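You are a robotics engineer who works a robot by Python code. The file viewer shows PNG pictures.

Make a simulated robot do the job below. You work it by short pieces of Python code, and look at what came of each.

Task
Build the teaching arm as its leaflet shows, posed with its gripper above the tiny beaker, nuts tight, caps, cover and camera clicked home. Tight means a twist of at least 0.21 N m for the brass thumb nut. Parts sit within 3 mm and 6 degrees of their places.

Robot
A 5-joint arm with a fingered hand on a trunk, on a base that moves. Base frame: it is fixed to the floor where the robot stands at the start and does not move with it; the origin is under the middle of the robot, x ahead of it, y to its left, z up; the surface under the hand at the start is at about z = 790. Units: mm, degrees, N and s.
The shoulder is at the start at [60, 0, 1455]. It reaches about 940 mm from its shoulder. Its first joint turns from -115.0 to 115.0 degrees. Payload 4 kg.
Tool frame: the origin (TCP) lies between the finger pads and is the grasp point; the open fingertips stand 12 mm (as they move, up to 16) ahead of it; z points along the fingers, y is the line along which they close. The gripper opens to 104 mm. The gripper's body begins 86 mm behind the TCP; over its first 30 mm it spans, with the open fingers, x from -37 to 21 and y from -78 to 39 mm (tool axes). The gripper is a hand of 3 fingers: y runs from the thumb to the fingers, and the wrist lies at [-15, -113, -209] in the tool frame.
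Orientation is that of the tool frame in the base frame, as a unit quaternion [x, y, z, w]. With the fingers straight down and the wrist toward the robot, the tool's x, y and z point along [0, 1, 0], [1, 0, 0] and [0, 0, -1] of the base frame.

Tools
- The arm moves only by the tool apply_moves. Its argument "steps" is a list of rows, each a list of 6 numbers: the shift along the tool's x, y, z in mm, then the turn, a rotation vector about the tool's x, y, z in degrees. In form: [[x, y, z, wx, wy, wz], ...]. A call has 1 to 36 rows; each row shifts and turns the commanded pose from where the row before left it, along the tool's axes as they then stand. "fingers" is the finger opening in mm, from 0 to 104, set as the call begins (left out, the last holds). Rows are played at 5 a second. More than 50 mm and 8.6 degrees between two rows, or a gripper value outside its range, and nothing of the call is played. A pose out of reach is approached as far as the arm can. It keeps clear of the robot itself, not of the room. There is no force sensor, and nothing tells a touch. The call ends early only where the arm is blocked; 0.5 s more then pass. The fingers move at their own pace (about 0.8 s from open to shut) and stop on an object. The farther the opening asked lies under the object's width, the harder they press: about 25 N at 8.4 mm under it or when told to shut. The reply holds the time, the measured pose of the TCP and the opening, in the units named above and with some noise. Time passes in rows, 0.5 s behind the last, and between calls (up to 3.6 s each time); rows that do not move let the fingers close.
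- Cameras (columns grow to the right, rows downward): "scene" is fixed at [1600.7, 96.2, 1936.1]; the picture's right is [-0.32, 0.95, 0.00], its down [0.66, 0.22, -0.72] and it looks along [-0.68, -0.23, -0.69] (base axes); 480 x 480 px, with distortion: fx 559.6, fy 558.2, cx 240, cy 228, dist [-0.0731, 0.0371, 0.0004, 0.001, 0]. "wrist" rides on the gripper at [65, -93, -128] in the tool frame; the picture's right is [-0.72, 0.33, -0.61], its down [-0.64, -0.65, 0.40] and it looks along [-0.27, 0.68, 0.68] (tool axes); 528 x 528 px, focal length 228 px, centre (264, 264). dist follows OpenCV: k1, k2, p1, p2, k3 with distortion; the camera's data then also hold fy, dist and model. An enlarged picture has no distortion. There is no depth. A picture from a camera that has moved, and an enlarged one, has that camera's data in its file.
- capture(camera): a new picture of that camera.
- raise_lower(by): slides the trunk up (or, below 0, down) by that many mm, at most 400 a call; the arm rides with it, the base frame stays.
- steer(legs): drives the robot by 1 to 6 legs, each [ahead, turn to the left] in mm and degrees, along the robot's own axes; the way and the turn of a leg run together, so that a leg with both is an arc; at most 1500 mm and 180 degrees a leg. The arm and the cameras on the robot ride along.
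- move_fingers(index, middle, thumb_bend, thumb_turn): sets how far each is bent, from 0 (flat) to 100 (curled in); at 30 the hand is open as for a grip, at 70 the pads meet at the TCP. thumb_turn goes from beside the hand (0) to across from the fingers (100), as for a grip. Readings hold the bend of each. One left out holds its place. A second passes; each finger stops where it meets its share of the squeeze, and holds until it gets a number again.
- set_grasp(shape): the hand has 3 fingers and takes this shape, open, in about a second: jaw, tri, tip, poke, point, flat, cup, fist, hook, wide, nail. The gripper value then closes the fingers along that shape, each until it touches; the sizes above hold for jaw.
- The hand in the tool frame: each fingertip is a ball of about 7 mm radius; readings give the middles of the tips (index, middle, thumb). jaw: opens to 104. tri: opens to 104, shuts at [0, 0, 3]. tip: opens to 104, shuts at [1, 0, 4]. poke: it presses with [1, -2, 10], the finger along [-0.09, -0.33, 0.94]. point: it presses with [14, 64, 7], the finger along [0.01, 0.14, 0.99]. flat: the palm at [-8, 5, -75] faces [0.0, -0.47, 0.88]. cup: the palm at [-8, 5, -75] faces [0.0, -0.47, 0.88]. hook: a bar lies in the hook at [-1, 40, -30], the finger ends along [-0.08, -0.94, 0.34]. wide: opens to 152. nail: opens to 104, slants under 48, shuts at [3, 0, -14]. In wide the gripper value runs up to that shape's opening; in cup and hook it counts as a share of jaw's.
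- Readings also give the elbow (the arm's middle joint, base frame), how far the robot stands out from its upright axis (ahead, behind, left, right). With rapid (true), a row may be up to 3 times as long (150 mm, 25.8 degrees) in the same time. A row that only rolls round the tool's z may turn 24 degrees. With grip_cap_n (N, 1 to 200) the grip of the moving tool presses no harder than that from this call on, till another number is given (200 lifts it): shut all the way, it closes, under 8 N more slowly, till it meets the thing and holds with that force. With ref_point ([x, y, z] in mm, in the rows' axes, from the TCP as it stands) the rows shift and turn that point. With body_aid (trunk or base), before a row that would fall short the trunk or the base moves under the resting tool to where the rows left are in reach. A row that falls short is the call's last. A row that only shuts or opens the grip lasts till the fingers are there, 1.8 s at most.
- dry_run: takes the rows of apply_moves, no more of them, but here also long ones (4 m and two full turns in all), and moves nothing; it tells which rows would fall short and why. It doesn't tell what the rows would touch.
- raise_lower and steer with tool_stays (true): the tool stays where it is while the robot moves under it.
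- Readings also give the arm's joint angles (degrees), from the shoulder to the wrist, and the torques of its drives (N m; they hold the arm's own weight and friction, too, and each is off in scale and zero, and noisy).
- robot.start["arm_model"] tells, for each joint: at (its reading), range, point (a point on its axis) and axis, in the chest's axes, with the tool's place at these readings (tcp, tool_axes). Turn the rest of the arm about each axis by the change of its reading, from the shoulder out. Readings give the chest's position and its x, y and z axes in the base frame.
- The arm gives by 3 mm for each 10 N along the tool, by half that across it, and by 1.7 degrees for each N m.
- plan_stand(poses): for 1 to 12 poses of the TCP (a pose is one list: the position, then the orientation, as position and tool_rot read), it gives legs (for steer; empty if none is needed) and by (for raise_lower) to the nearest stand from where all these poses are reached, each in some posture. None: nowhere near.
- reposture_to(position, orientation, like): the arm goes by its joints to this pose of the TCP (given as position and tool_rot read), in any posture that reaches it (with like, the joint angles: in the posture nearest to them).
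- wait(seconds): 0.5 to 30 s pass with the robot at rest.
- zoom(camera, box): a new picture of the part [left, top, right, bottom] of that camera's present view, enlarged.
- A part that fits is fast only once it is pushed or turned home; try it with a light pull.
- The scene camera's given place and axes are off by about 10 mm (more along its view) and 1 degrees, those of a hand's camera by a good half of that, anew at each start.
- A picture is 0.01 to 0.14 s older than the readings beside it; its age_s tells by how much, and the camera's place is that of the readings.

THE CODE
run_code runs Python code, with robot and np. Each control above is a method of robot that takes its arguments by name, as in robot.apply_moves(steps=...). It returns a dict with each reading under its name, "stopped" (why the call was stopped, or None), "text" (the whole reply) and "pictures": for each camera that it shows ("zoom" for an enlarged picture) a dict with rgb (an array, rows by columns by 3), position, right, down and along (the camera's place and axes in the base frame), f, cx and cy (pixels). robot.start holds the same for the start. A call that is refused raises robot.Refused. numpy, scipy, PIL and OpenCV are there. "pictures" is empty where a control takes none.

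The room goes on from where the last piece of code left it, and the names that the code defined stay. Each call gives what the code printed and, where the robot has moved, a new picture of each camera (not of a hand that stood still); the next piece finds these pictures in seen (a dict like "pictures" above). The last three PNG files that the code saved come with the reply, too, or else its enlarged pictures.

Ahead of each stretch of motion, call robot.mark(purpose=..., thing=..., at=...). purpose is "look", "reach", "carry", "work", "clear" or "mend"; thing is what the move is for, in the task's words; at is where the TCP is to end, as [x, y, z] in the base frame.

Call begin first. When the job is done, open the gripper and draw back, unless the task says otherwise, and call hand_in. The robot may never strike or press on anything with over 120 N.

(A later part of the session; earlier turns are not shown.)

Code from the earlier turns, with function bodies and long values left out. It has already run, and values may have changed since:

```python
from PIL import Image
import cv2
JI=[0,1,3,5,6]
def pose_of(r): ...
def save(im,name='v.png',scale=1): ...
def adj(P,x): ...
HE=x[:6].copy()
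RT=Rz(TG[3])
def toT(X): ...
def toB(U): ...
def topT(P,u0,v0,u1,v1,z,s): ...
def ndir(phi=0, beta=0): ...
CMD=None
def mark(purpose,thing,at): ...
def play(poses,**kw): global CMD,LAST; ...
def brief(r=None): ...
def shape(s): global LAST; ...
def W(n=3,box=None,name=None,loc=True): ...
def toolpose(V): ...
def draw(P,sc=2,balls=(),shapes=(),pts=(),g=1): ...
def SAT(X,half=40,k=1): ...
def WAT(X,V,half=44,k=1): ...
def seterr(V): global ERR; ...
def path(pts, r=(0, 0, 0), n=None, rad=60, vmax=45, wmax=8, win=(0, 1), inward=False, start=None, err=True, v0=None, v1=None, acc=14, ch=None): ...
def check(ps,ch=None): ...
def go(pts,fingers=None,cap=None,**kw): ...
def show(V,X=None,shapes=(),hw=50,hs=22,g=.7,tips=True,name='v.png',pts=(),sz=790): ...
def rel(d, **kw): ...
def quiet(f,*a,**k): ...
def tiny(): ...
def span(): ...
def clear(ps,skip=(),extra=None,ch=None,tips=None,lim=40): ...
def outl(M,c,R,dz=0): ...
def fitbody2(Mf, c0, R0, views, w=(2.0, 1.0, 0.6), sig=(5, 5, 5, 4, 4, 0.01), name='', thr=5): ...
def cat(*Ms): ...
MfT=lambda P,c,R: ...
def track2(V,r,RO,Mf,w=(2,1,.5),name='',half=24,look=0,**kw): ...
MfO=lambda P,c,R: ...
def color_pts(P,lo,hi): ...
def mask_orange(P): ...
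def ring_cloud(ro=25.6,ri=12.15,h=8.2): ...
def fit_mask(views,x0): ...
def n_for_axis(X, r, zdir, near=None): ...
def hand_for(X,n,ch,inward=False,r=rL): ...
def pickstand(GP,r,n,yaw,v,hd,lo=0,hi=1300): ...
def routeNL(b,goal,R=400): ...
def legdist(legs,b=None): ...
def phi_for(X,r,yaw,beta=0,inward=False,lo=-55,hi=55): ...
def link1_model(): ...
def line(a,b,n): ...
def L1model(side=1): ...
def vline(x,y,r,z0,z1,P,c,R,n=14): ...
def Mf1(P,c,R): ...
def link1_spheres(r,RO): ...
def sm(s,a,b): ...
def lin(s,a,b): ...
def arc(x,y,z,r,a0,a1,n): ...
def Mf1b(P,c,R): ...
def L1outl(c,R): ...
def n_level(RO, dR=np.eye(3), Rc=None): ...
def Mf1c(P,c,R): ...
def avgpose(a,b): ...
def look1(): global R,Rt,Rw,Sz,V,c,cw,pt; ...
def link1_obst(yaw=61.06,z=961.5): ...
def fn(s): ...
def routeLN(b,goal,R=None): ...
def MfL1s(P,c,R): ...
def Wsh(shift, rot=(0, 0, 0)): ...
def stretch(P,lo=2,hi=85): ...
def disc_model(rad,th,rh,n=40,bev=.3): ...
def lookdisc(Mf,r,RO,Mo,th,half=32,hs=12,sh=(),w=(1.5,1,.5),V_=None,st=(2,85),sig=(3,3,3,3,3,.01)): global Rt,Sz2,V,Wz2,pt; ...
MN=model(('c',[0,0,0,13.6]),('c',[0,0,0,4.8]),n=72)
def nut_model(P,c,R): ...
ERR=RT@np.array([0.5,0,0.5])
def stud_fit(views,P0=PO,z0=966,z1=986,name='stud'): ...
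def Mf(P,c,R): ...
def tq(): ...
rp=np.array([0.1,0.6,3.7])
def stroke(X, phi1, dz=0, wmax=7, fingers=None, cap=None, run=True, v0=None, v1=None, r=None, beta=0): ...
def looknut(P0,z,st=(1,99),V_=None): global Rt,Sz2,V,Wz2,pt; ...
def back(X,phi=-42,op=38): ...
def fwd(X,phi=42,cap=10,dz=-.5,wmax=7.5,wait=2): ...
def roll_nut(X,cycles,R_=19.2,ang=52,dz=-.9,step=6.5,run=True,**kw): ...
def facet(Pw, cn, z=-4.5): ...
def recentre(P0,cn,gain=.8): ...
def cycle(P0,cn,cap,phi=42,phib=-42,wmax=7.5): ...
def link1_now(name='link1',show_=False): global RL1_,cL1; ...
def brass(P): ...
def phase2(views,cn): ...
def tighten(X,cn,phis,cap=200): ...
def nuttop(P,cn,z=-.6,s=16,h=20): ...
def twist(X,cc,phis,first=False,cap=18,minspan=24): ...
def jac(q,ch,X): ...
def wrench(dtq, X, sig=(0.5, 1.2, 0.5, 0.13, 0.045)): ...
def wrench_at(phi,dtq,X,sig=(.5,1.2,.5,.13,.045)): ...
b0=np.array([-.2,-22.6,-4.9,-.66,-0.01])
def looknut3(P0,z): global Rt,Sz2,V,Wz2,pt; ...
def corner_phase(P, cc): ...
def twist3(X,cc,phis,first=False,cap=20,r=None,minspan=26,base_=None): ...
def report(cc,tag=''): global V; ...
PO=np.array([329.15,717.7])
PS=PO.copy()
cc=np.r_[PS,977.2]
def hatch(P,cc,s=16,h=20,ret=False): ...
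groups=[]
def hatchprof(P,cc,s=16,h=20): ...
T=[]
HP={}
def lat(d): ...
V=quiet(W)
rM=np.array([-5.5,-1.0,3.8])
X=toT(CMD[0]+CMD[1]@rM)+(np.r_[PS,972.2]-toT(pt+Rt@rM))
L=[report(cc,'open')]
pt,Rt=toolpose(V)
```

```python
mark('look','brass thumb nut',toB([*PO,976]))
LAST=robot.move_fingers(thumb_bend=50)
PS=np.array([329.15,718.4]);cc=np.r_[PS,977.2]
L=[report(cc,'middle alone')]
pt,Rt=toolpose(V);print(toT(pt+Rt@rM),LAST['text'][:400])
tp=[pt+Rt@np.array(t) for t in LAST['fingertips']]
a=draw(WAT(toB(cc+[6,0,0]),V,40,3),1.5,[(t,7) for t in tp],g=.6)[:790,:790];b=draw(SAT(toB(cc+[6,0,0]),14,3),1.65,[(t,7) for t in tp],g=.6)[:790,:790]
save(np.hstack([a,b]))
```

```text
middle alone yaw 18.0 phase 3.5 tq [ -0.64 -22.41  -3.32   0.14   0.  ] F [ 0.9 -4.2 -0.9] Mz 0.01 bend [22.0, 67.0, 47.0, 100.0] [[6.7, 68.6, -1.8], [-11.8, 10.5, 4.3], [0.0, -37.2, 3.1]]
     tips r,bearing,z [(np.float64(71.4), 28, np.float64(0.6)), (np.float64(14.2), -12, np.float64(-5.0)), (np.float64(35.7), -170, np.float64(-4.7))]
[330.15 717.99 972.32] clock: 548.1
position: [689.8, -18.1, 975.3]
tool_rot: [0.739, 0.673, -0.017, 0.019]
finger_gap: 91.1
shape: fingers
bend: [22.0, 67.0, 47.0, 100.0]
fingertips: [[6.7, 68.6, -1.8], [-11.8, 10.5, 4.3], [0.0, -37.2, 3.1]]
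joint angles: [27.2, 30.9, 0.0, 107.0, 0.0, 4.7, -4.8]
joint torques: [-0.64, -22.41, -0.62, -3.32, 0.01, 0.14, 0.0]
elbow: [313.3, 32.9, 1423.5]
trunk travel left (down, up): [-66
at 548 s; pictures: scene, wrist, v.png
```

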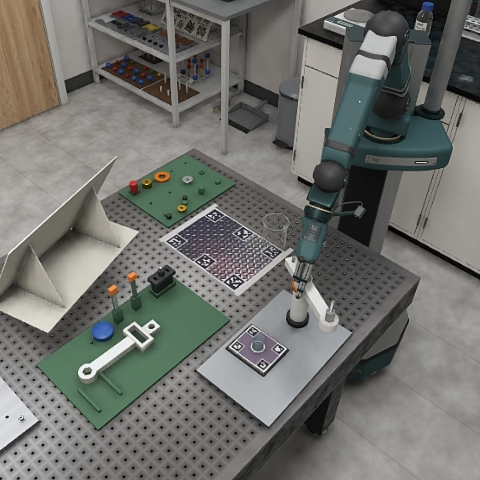

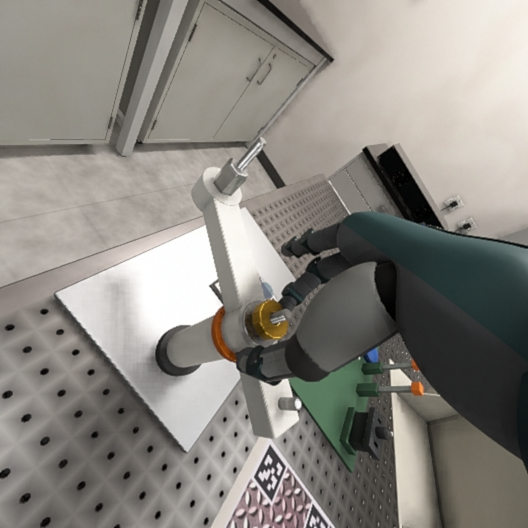

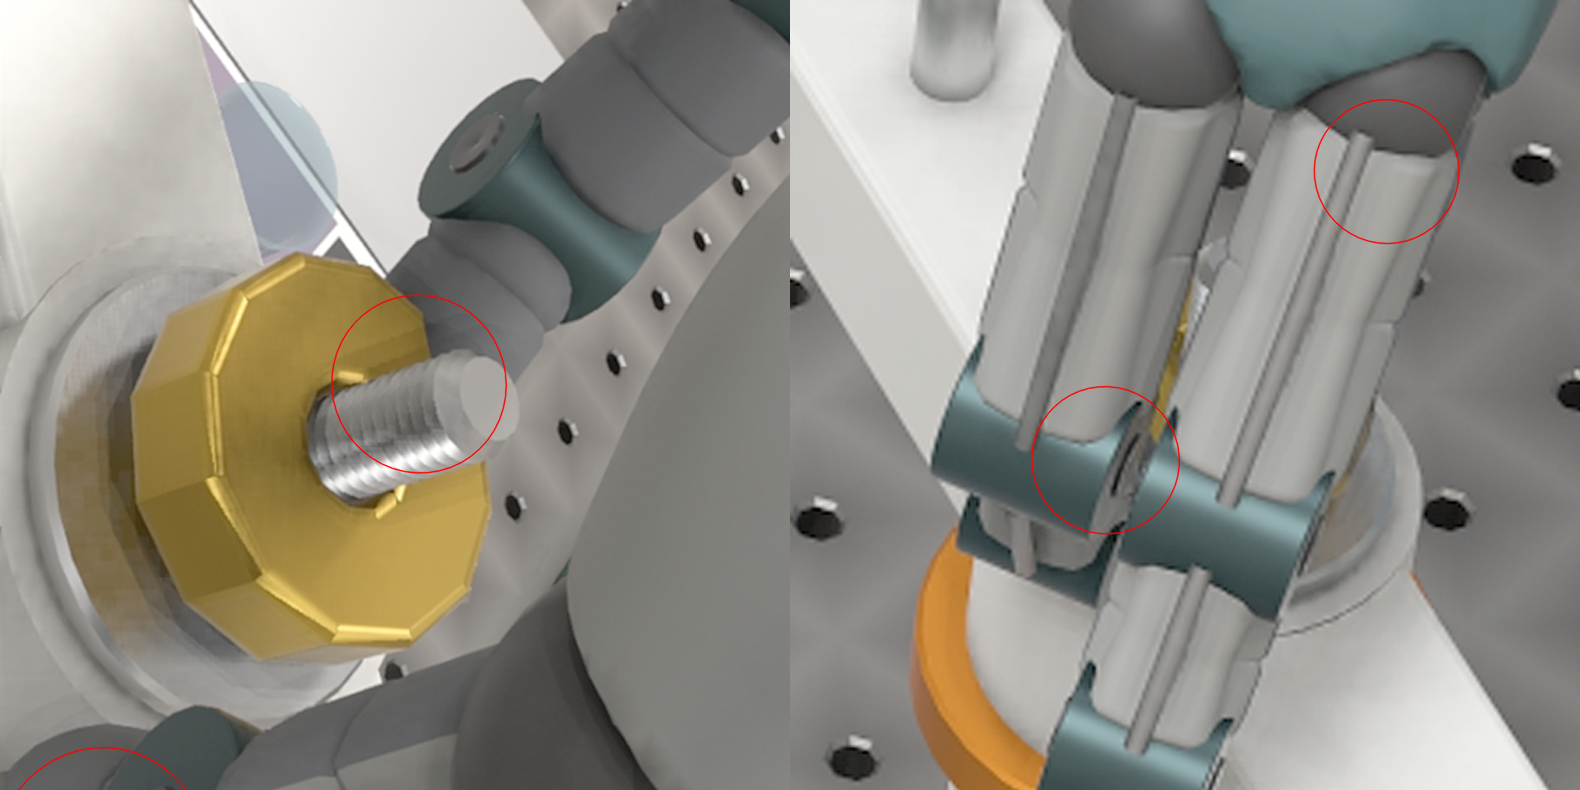

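```python
def fwdv(d):
    x=RT.T@CMD[1][:,1];x[2]=0;return d*x/np.linalg.norm(x)
L=[]
for k in range(2):
    rel(fwdv(-2.0)+lat(1.0),r=rM,vmax=3,v0=3,v1=3);L.append(report(cc,'deeper %d'%k))
    print(stud_fit([stretch(WAT(toB(cc),V,44,2),1,99)],PS,981,988))
    if np.abs(wrench(tq()-b0,cc)[0][:2]).max()>11: break
save(np.hstack(L))
```

```text
deeper 0 yaw 18.0 phase 3.0 tq [ -0.7  -19.17  -1.87   1.23  -0.03] F [ 1.3 -7.6  1. ] Mz 0.02 bend [22.0, 64.0, 47.0, 100.0] [[6.7, 68.6, -1.8], [-11.7, 13.6, 5.1], [0.0, -36.0, 3.0]]
     tips r,bearing,z [(np.float64(69.9), 28, np.float64(1.8)), (np.float64(15.3), -7, np.float64(-4.5)), (np.float64(36.1), -170, np.float64(-3.4))]
stud c [328.36 718.79 988.  ] yaw -0.00 tilt(u,v) [0. 0.] inl 48 / 48 med 0.03
[328.36 718.79 988.  ]
deeper 1 yaw 18.1 phase 2.0 tq [ -0.36 -21.78  -2.29   0.94   0.  ] F [ 0.7 -8.3 -2.1] Mz -0.02 bend [22.0, 63.0, 47.0, 100.0] [[6.7, 68.6, -1.8], [-13.9, 15.1, 3.4], [0.4, -34.8, 2.6]]
     tips r,bearing,z [(np.float64(68.5), 30, np.float64(0.6)), (np.float64(15.2), -8, np.float64(-4.0)), (np.float64(37.1), -174, np.float64(-4.2))]
stud c [327.88 719.01 988.  ] yaw -0.00 tilt(u,v) [-0. -0.] inl 41 / 43 med 0.03
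[327.88 719.01 988.  ]
at 550 s; pictures: scene, wrist, v.png
```

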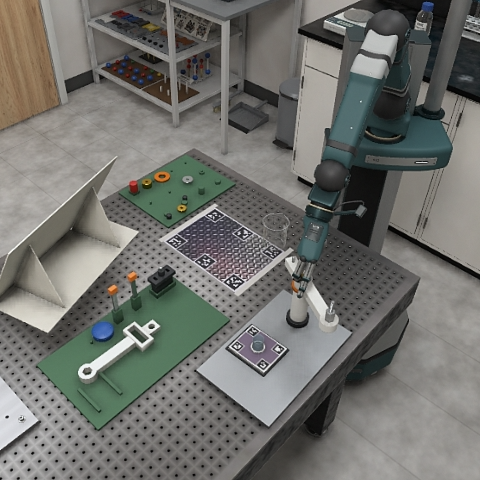

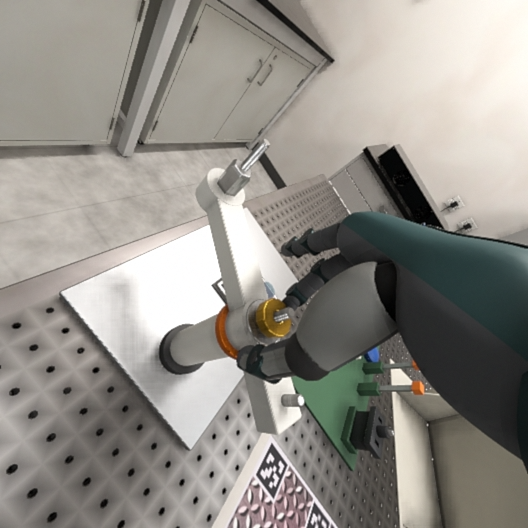

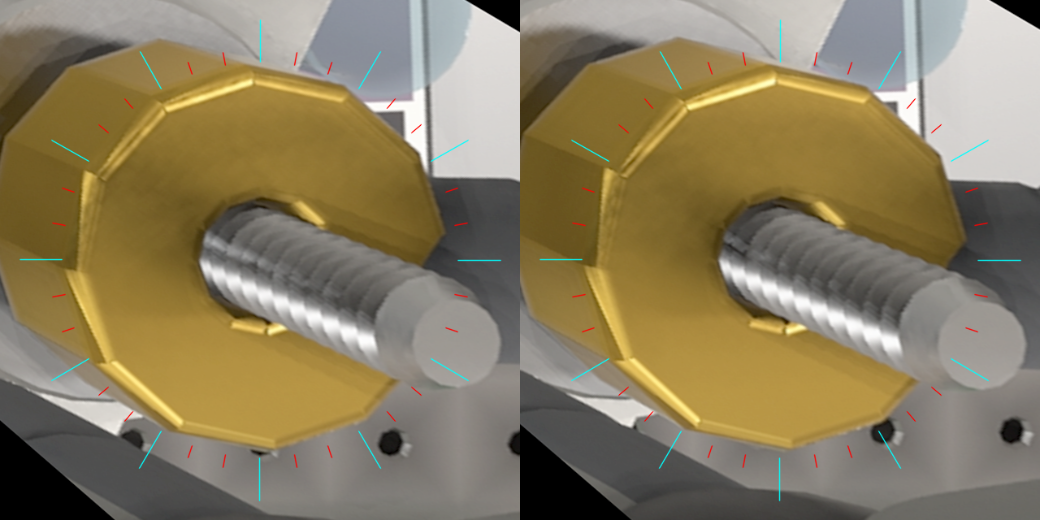

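```python
import inspect
g=globals()
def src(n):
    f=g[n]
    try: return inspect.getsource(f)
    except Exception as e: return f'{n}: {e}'
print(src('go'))
```

```text
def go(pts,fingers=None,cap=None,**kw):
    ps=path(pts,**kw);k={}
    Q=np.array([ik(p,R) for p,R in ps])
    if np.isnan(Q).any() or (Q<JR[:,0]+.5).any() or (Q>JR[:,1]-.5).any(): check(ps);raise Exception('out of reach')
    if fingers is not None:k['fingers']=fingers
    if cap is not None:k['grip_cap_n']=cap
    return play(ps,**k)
at 550 s; pictures: none, as the robot has not moved
```

```python
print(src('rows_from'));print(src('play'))
brief();print('CMD',toT(CMD[0]),'b0',b0,'cc',cc)
V=W();pt,Rt=seterr(V)
tp=[pt+Rt@np.array(t) for t in LAST['fingertips']];print([toT(t) for t in tp])
a=WAT(toB(cc+[0,0,-4]),V,56,3);b=SAT(toB(cc+[0,0,-4]),18,3)
S=outl(MN,cc,np.eye(3))
save(np.hstack([draw(stretch(a,1,99),1.5,[],[],g=.8)[:790,:790],draw(stretch(b,1,99),1.65,[],[],g=.8)[:790,:790]]),'a.png')
save(np.hstack([draw(stretch(a,1,99),1.5,[(t,7) for t in tp],S,g=.8)[:790,:790],draw(stretch(b,1,99),1.65,[(t,7) for t in tp],S,g=.8)[:790,:790]]),'b.png')
```

```text
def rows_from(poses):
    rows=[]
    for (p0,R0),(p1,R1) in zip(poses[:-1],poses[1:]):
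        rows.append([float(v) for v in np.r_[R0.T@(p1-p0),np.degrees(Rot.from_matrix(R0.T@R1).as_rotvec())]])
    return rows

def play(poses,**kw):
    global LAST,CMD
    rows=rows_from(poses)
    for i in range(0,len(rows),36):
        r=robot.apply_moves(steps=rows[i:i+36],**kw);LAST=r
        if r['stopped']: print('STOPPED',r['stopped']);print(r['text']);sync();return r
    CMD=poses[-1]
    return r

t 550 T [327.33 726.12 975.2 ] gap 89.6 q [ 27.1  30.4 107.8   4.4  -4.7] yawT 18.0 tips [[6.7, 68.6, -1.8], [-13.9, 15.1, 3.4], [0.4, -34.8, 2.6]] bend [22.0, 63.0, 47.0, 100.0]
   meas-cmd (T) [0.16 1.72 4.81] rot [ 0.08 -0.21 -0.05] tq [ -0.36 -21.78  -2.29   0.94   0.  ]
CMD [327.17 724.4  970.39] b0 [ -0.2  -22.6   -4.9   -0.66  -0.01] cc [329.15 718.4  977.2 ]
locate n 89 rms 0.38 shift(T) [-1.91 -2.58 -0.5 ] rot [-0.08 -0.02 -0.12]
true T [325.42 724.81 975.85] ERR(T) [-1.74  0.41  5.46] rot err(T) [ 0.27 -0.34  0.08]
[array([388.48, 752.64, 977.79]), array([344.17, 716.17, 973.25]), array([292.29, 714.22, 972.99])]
at 550 s; pictures: a.png, b.png
```

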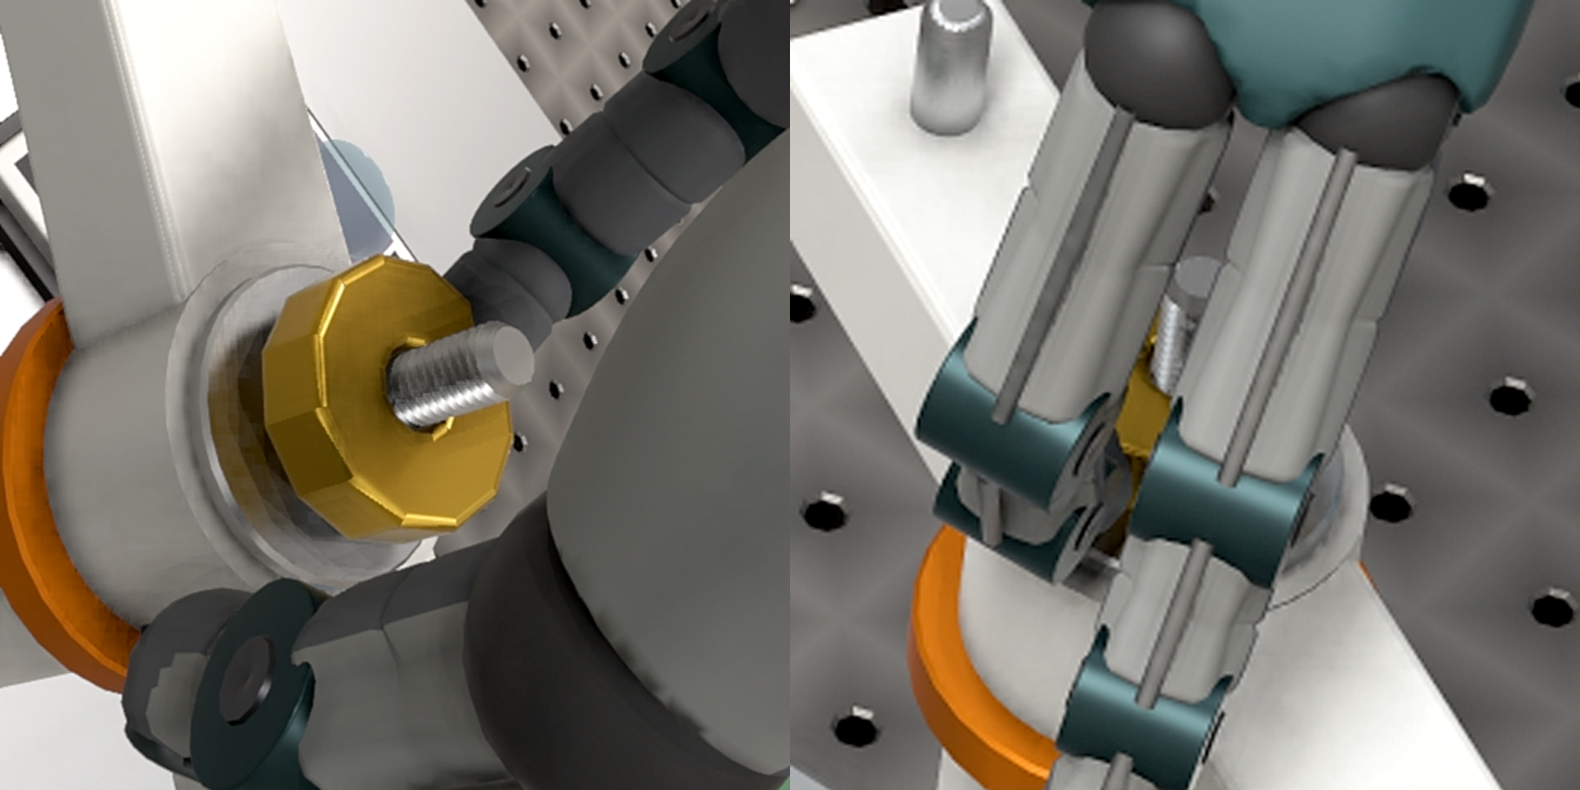

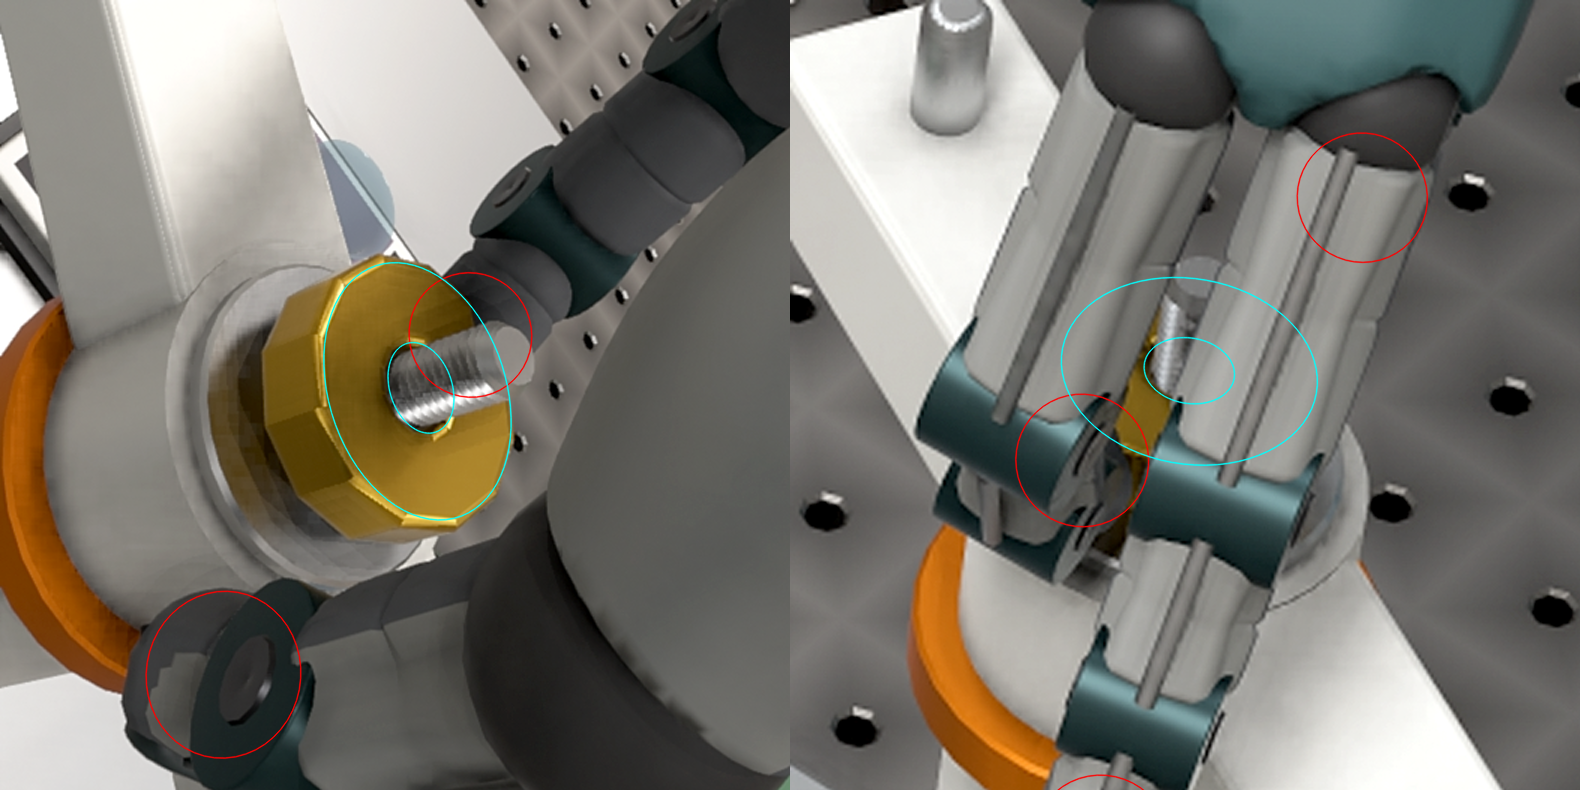

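```python
T=[]
for i in range(12):
    r=robot.zoom(camera='wrist',box=[200,200,300,300])
    if i==0: print(list(r.keys()));print(r['text'])
    if 'joint torques' in r: T.append(np.array(r['joint torques'])[JI])
T=np.array(T);print(T)
r=robot.capture(camera='scene');print(list(r.keys()));print(r['text'])
tiny()
```

```text
['stopped', 'text', '5.28 times; it has an f, cx and cy of its own', 'pictures']
5.28 times; it has an f, cx and cy of its own
[]
['stopped', 'text', 'taken', 'pictures']
taken
at 550 s; pictures: none.png
```

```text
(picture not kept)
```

```python
def avg(n=3):
    global LAST
    T=[tq()];F=[np.array(LAST['fingertips'])]
    for i in range(n-1):
        LAST=robot.wait(seconds=.5);T.append(tq());F.append(np.array(LAST['fingertips']))
    return np.mean(T,0),np.std(T,0,ddof=1),np.mean(F,0)
mark('work','brass thumb nut',toB([326,722,975]))
print(avg(4))
def st(tag):
    w,s=wrench(tq()-b0,cc+[0,0,-5]);Ft=CMD[1].T@RT@w[:3];p,R=pose_of(LAST)
    tp=[toT(p+R@np.array(t))+[-1.9,-1.3,.6]-cc for t in LAST['fingertips']]
    print(tag,'tq',tq(),'F',Ft.round(1),'Mz %.2f'%w[5],'bend',LAST['bend'],LAST['fingertips'],[(round(float(np.hypot(*t[:2])),1),round(np.degrees(np.arctan2(t[1],t[0]))),round(float(t[2]),1)) for t in tp])
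st('start')
for k in range(3):
    play([CMD,(CMD[0]+RT@lat(-1.5),CMD[1])]);st('drag %d'%k)
save(report(cc))
```

```text
(array([ -0.4 , -22.02,  -3.42,   0.27,   0.02]), array([0.2 , 0.43, 0.83, 0.45, 0.03]), array([[  6.7 ,  68.6 ,  -1.8 ],
       [-15.05,  15.2 ,   3.02],
       [  0.4 , -34.8 ,   2.6 ]]))
start tq [ -0.62 -22.46  -4.26   0.09   0.05] F [ 0.9 -4.4 -2.4] Mz -0.05 bend [22.0, 64.0, 47.0, 100.0] [[6.7, 68.6, -1.8], [-15.7, 15.4, 2.7], [0.4, -34.8, 2.6]] [(67.1, 31, 1.4), (14.3, -14, -2.1), (39.0, -175, -2.9)]
drag 0 tq [  0.15 -23.43  -4.77  -0.16   0.01] F [-0.4 -4.  -3.5] Mz -0.06 bend [22.0, 65.0, 47.0, 100.0] [[6.7, 68.6, -1.8], [-15.7, 14.4, 2.8], [0.4, -34.8, 2.6]] [(68.5, 30, 0.3), (15.4, -15, -3.3), (37.1, -174, -4.0)]
drag 1 tq [  0.25 -23.34  -4.88  -0.08  -0.05] F [-0.7 -4.5 -3.9] Mz 0.00 bend [22.0, 66.0, 47.0, 100.0] [[6.7, 68.6, -1.8], [-15.7, 14.4, 2.8], [0.4, -34.8, 2.6]] [(67.6, 29, 0.4), (15.9, -22, -3.1), (37.4, -171, -3.8)]
drag 2 tq [ -0.55 -24.33  -4.55  -0.25   0.04] F [ 0.7 -4.1 -4.1] Mz -0.04 bend [22.0, 67.0, 47.0, 100.0] [[6.7, 68.6, -1.8], [-16.6, 12.5, 1.0], [0.4, -34.8, 2.6]] [(66.5, 27, -0.3), (16.4, -36, -1.9), (37.9, -168, -4.5)]
 yaw 18.1 phase 0.5 tq [ -0.55 -24.33  -4.55  -0.25   0.04] F [ 0.7 -4.1 -4.1] Mz -0.04 bend [22.0, 67.0, 47.0, 100.0] [[6.7, 68.6, -1.8], [-16.6, 12.5, 1.0], [0.4, -34.8, 2.6]]
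     tips r,bearing,z [(np.float64(65.9), 26, np.float64(-0.2)), (np.float64(16.7), -39, np.float64(-2.0)), (np.float64(38.3), -166, np.float64(-4.6))]
at 553 s; pictures: scene, wrist, v.png
```

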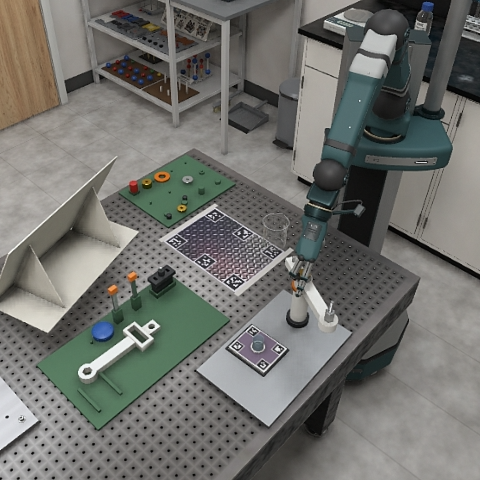

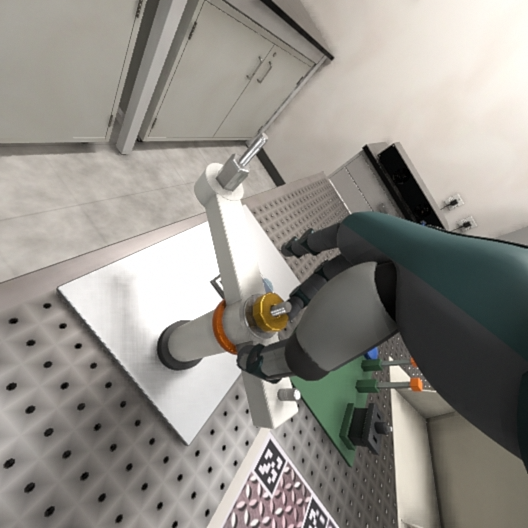

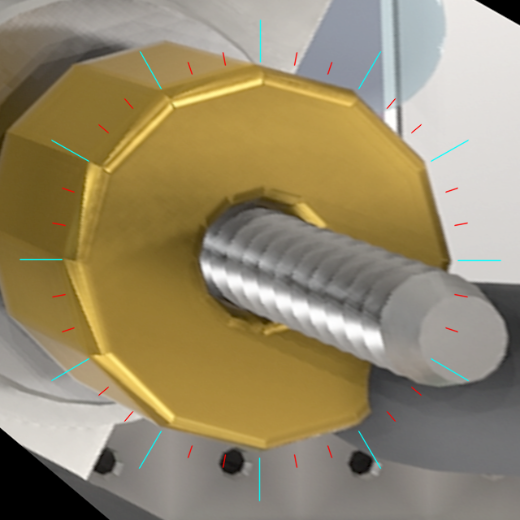

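```python
def mf(**k):
    global LAST
    LAST=robot.move_fingers(**k);print('bend',LAST['bend'],LAST['fingertips'],'tq',tq())
mf(middle=52,thumb_bend=52,thumb_turn=82)
V=W();pt,Rt=seterr(V);print('nut in tool',Rt.T@(toB(cc+[0,0,-4.4])-pt))
im=report(cc);save(im)
```

```text
bend [22.0, 52.0, 48.0, 88.0] [[6.7, 68.6, -1.8], [-12.7, 30.1, 4.3], [20.6, -33.0, 1.6]] tq [ -0.28 -24.16  -5.25  -0.66   0.02]
locate n 86 rms 0.36 shift(T) [-1.66 -1.15 -0.49] rot [-0.05 -0.01 -0.08]
true T [324.74 720.15 976.06] ERR(T) [-3.82  0.02  5.67] rot err(T) [ 0.1  -0.28 -0.15]
nut in tool [-2.85  3.64  3.43]
 yaw 18.1 phase 0.5 tq [ -0.28 -24.16  -5.25  -0.66   0.02] F [ 0.1 -1.6 -3. ] Mz -0.03 bend [22.0, 52.0, 48.0, 88.0] [[6.7, 68.6, -1.8], [-12.7, 30.1, 4.3], [20.6, -33.0, 1.6]]
     tips r,bearing,z [(np.float64(65.7), 27, np.float64(0.7)), (np.float64(28.2), -3, np.float64(-4.6)), (np.float64(43.5), 165, np.float64(-4.0))]
at 554 s; pictures: scene, wrist, v.png
```

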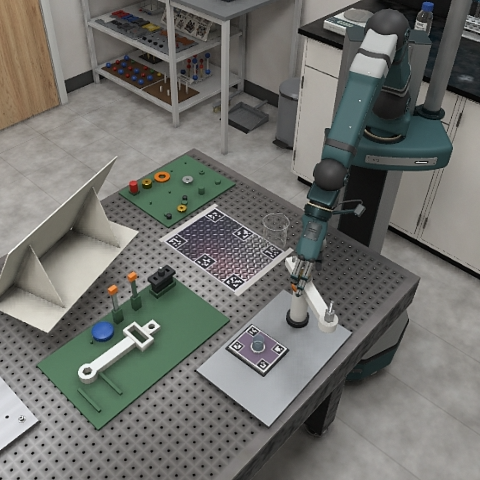

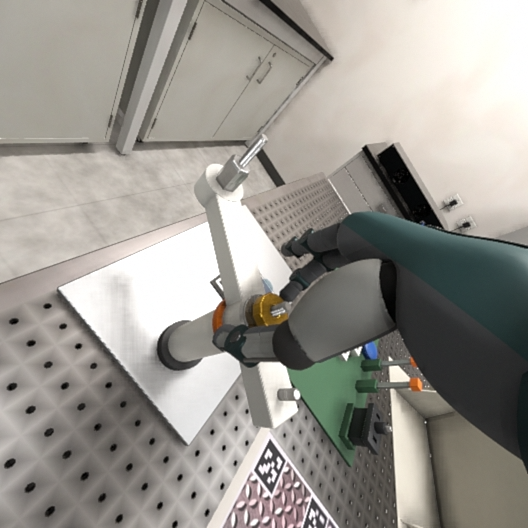

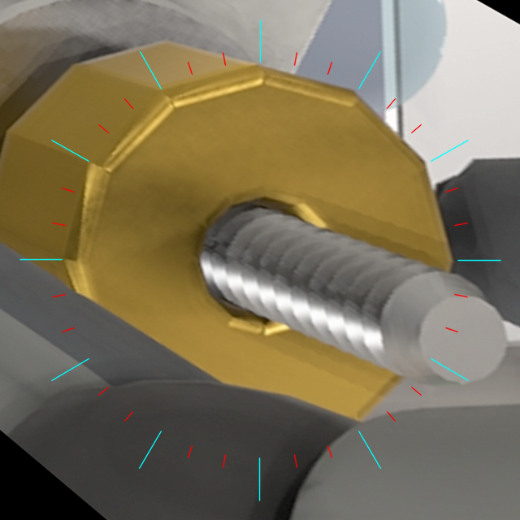

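```python
mf(thumb_bend=53,thumb_turn=90)
tiny()
```

```text
bend [22.0, 52.0, 48.0, 92.0] [[6.7, 68.6, -1.8], [-10.8, 30.0, 3.3], [13.9, -31.0, 3.1]] tq [ -0.28 -23.38  -4.94  -0.59  -0.02]
at 555 s; pictures: scene, wrist, none.png
```

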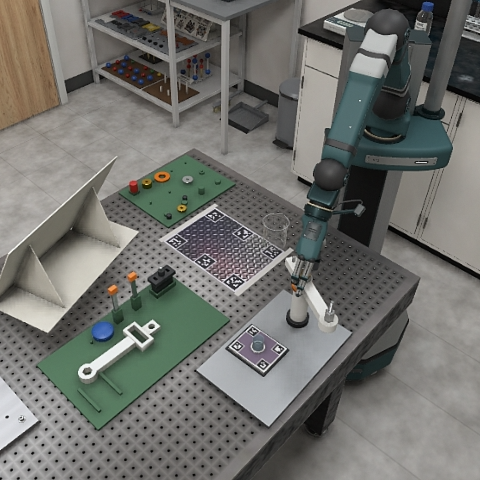

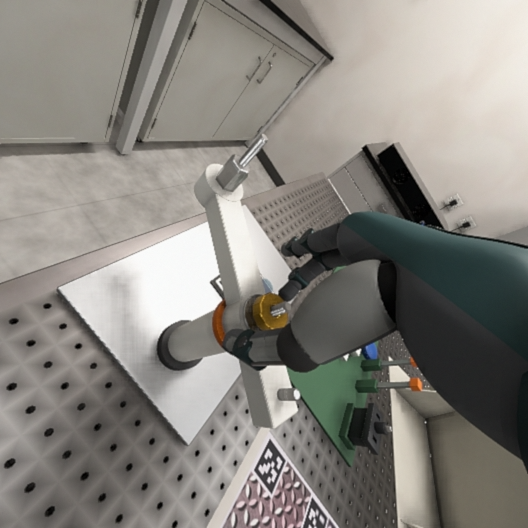

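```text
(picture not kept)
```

```python
d=np.array([-2.85,3.64,3.43])-[0.5,0,3.4]
mark('work','brass thumb nut',CMD[0]+ERR+CMD[1]@d)
play([CMD,(CMD[0]+CMD[1]@d,CMD[1])],grip_cap_n=200)
b0=(tq()+np.array([-0.28,-23.4,-4.94,-0.6,0]))/2;print(b0)
V=W();pt,Rt=seterr(V);print('nut in tool',Rt.T@(toB(cc+[0,0,-4.4])-pt))
mf(middle=70,thumb_bend=74)
im=report(cc);a,b=show(V,cc,hw=60,hs=20,name='b.png');save(im)
```

```text
[ -0.03 -23.56  -5.17  -0.54  -0.04]
locate n 87 rms 0.38 shift(T) [-3.02 -2.16  0.65] rot [ 0.04 -0.   -0.07]
true T [329.61 716.82 976.85] ERR(T) [-3.45 -1.26  6.31] rot err(T) [-0.08 -0.34 -0.28]
nut in tool [1.87 0.03 3.95]
bend [22.0, 71.0, 83.0, 93.0] [[6.7, 68.6, -1.8], [-11.4, 4.4, 3.4], [17.8, 11.4, -5.1]] tq [ -0.16 -23.36  -3.93   0.13  -0.01]
 yaw 18.1 phase 4.5 tq [ -0.16 -23.36  -3.93   0.13  -0.01] F [ 0.5 -3.5 -0.9] Mz -0.05 bend [22.0, 71.0, 83.0, 93.0] [[6.7, 68.6, -1.8], [-11.4, 4.4, 3.4], [17.8, 11.4, -5.1]]
     tips r,bearing,z [(np.float64(70.4), 22, np.float64(0.9)), (np.float64(14.4), -47, np.float64(-3.6)), (np.float64(21.0), 70, np.float64(3.3))]
at 558 s; pictures: scene, wrist, b.png, v.png
```

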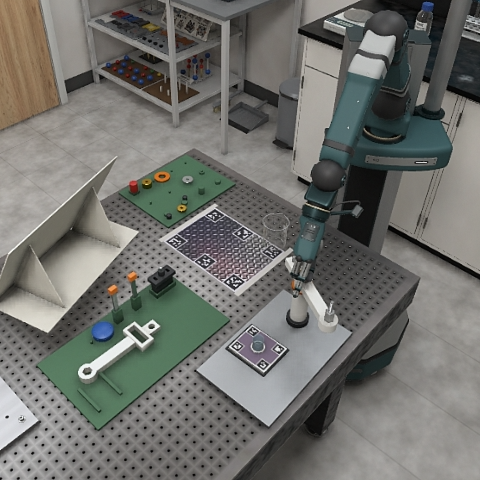

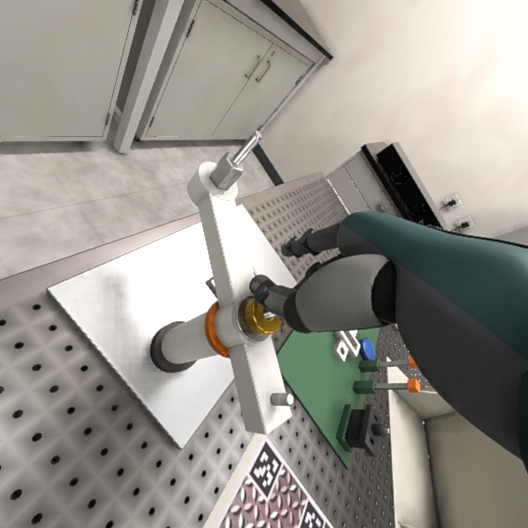

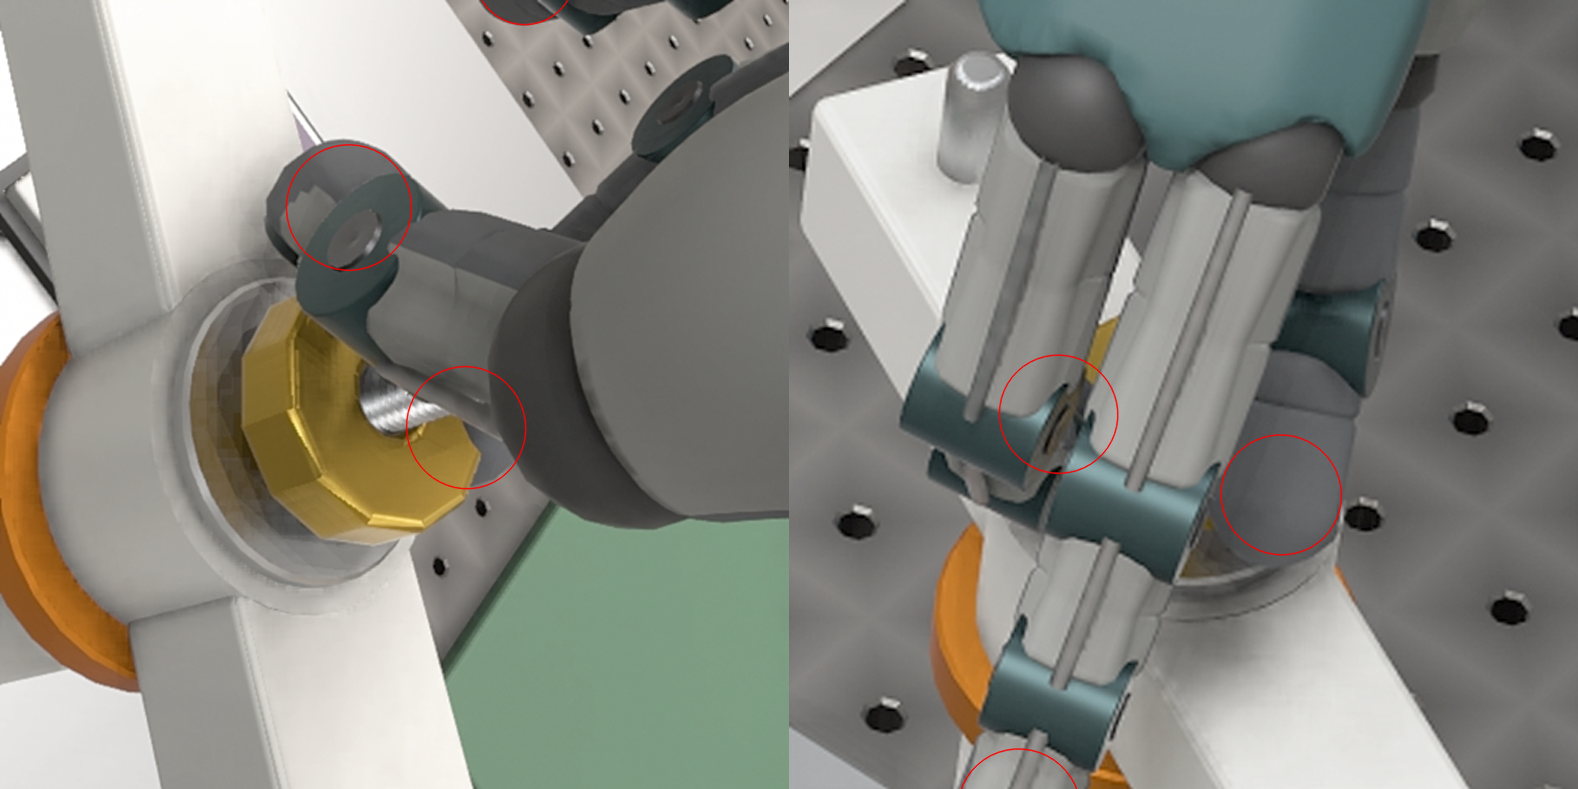

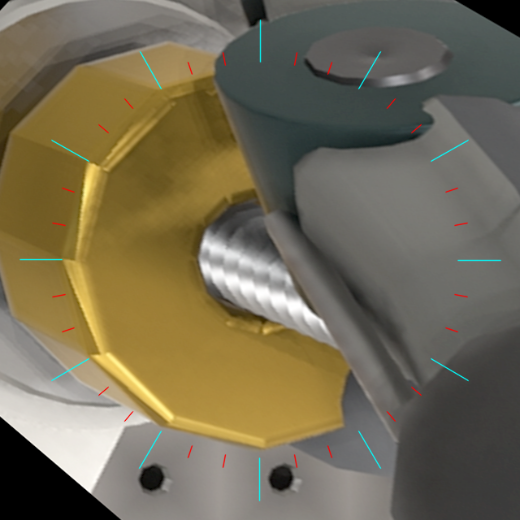

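```python
mf(middle=45,thumb_bend=45,thumb_turn=88)
print('rp',rp)
X=toT(CMD[0]+CMD[1]@rp)
mark('work','brass thumb nut',toB(cc+[0,0,25]))
go([X+[0,0,28]],r=rp,err=False)
shape('tip');brief()
V=W();pt,Rt=seterr(V)
ps=path([cc+[0,0,12],cc+[0,0,-4.6]],r=rp,n=ndir(-24),win=(0,.8),vmax=14,rad=8)
clear(ps,tips=[[1,26,4],[-11,20,-35],[0,-26,3]],skip=('stud','post','w1'));check(ps)
play(ps,fingers=40,grip_cap_n=10)
c2=looknut(cc[:2],cc[2]);brief()
```

```text
bend [22.0, 46.0, 43.0, 89.0] [[6.7, 68.6, -1.8], [-12.2, 36.8, 5.2], [17.6, -42.7, 3.0]] tq [  0.1  -23.58  -4.88  -0.59  -0.04]
rp [0.1 0.6 3.7]
t 562 T [ 330.07  718.27 1004.5 ] gap 95.8 q [ 27.9  27.8 106.4   8.7  -4.7] yawT 17.2 tips [[-0.4, 56.7, 2.8], [-8.4, -3.4, -43.1], [0.5, -59.1, 2.3]] bend [31.0, 90.0, 30.0, 100.0]
   meas-cmd (T) [-2.99  0.18  5.96] rot [ 0.18 -0.02 -0.05] tq [ -0.52 -23.39  -5.66  -0.55   0.08]
locate n 110 rms 0.27 shift(T) [-2.6  -1.62 -2.33] rot [-0.1  -0.07 -0.17]
true T [ 329.15  716.68 1003.54] ERR(T) [-3.91 -1.4   5.  ] rot err(T) [ 0.21 -0.02 -0.02]
clear {'tube': (33, 6, 10), 'ring': (25, 6, 10), 'L1_-60': (16, 6, 12), 'L1_-45': (6, 6, 12), 'L1_-30': (4, 6, 12), 'L1_-15': (4, 6, 12), 'L1_0': (7, 6, 10), 'L1_15': (3, 6, 10), 'L1_30': (3, 6, 10), 'L1_45': (4, 6, 10), 'L1_60': (15, 6, 10), 'L1_75': (28, 6, 13), 'L1_90': (38, 6, 13), 'L1hub': (4, 6, 10), 'L1pin': (18, 6, 17)}
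rows 6 q range [ 25.79  28.55 106.17  -5.14 -36.49] [ 28.08  30.4  111.59   8.18  -4.98] ok
locate n 47 rms 0.42 shift(T) [-3.08 -1.27 -1.38] rot [-0.08 -0.   -0.08]
true T [326.99 719.8  976.29] ERR(T) [-4.65 -0.6   5.27] rot err(T) [ 0.26 -0.21  0.08]
nut c [328.86 718.64 977.26] yaw 0.00 tilt(u,v) [-1.4   0.39] inl 142 / 203 med 0.13
tips [347.43 737.67 972.9 ] [308.33 699.41 973.82] pinch [328.42 719.21 972.87]
t 564 T [329.67 721.47 977.1 ] gap 39.3 q [ 25.6  29.5 112.1  -5.  -36.2] yawT 44.0 tips [[0.2, 27.1, 3.8], [-8.9, -3.8, -48.3], [-0.6, -27.6, 2.8]] bend [54.0, 93.0, 55.0, 100.0]
   meas-cmd (T) [-1.98  1.07  6.08] rot [ 0.37 -0.2  -0.  ] tq [ -0.3  -22.75  -5.01  -0.61   0.01]
at 564 s; pictures: scene, wrist, v.png
```

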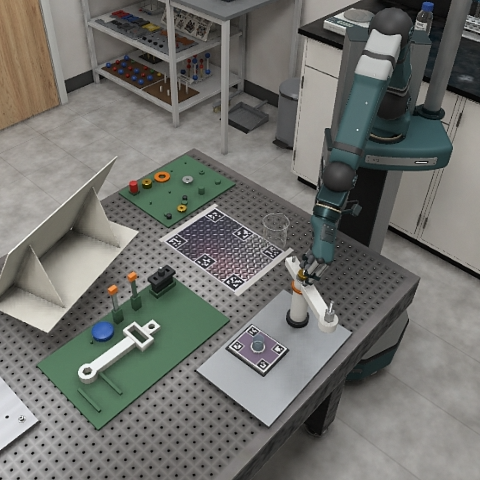

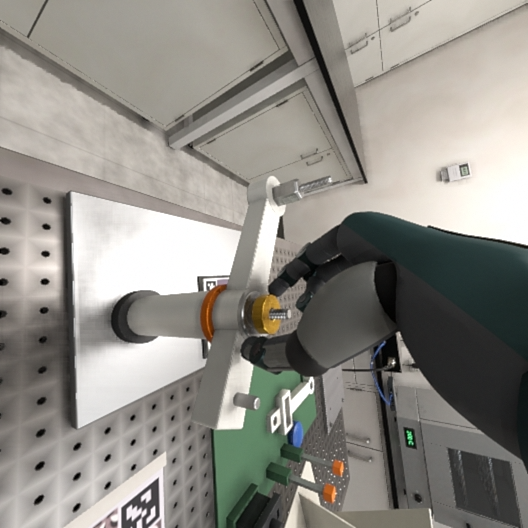

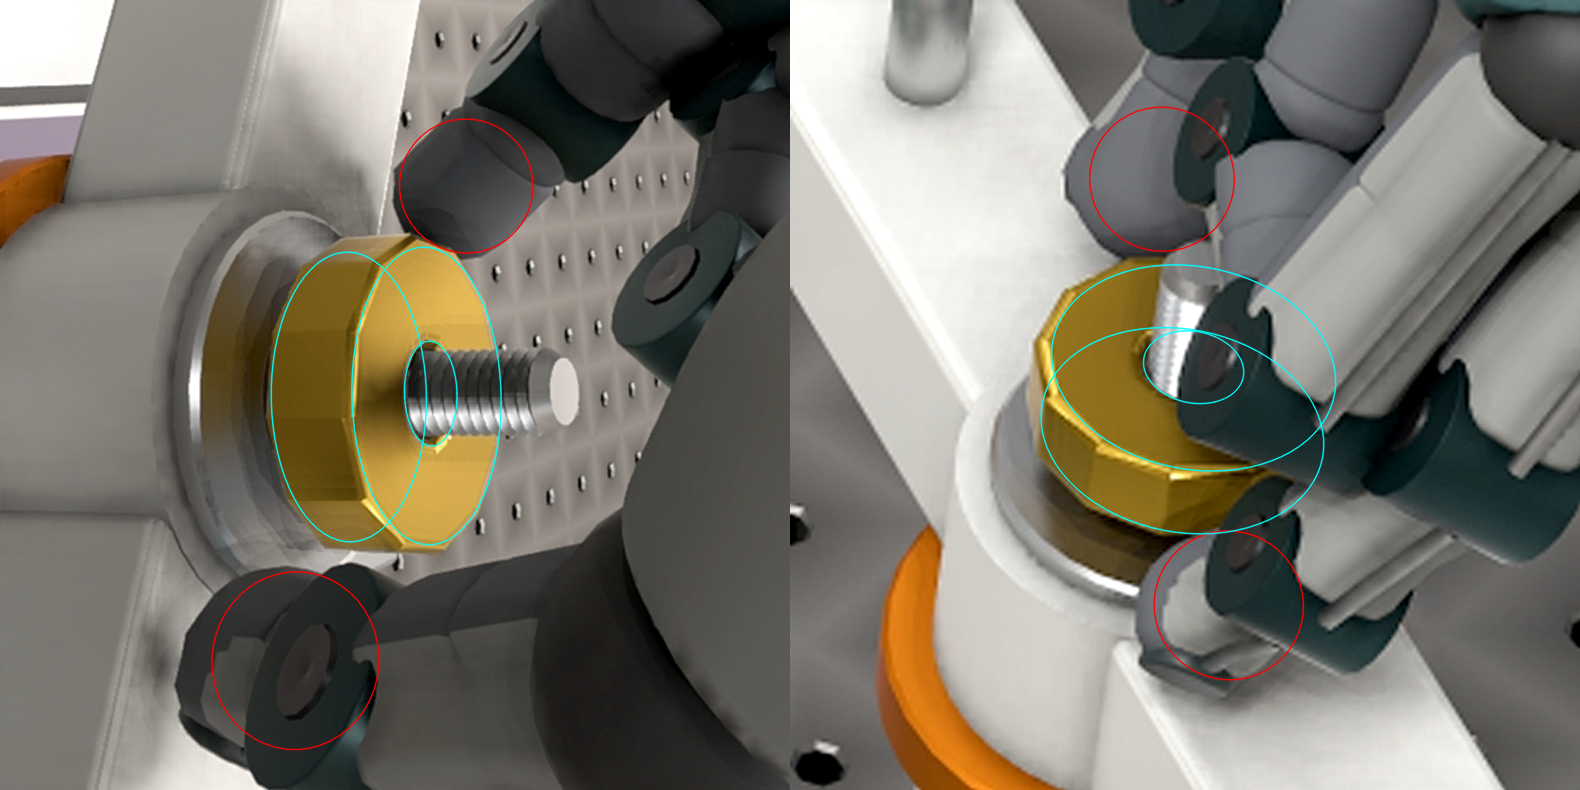

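```python
b0=tq().copy()
def st(tag):
    w,s=wrench(tq()-b0,cc+[0,0,-5]);Ft=CMD[1].T@RT@w[:3]
    print(tag,'t %.1f'%LAST['clock'],'span %.1f'%span(),'tq',tq(),'F',Ft.round(1),'Mz %.2f'%w[5],'bend',LAST['bend'],LAST['fingertips'][0],LAST['fingertips'][2])
mark('work','brass thumb nut',toB(cc+[0,0,-1]))
play([CMD,(CMD[0]+RT@[.5,-.6,-.5],CMD[1])],fingers=0,grip_cap_n=12);st('closed')
LAST=robot.wait(seconds=.5);st('w')
LAST=robot.wait(seconds=.5);st('w')
c2=looknut(cc[:2],cc[2])
```

```text
closed t 565.1 span 33.9 tq [ -0.21 -22.61  -4.85  -0.56   0.  ] F [ 0.  -0.2  0.3] Mz 0.01 bend [63.0, 94.0, 61.0, 100.0] [0.2, 16.2, 3.7] [1.3, -17.7, 2.9]
w t 565.6 span 33.2 tq [ -0.14 -23.94  -4.97  -0.58   0.  ] F [-0.4 -1.7 -2.4] Mz -0.00 bend [63.0, 97.0, 62.0, 100.0] [0.2, 16.2, 3.7] [0.6, -17.0, 3.2]
w t 566.1 span 33.2 tq [ -0.22 -23.26  -5.04  -0.61   0.02] F [-0.2 -0.6 -1. ] Mz -0.02 bend [63.0, 100.0, 62.0, 100.0] [0.2, 16.2, 3.7] [0.6, -17.0, 3.2]
locate n 48 rms 0.43 shift(T) [-1.6  -0.92 -2.13] rot [-0.02  0.01 -0.13]
true T [327.92 719.28 974.97] ERR(T) [-4.22 -0.53  4.45] rot err(T) [ 0.27 -0.19 -0.01]
nut c [328.89 718.81 977.18] yaw 0.01 tilt(u,v) [-0.89  1.39] inl 121 / 162 med 0.15
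tips [340.51 729.58 971.6 ] [316.21 706.95 971.71] pinch [329.34 718.69 971.55]
at 566 s; pictures: scene, wrist, v.png
```

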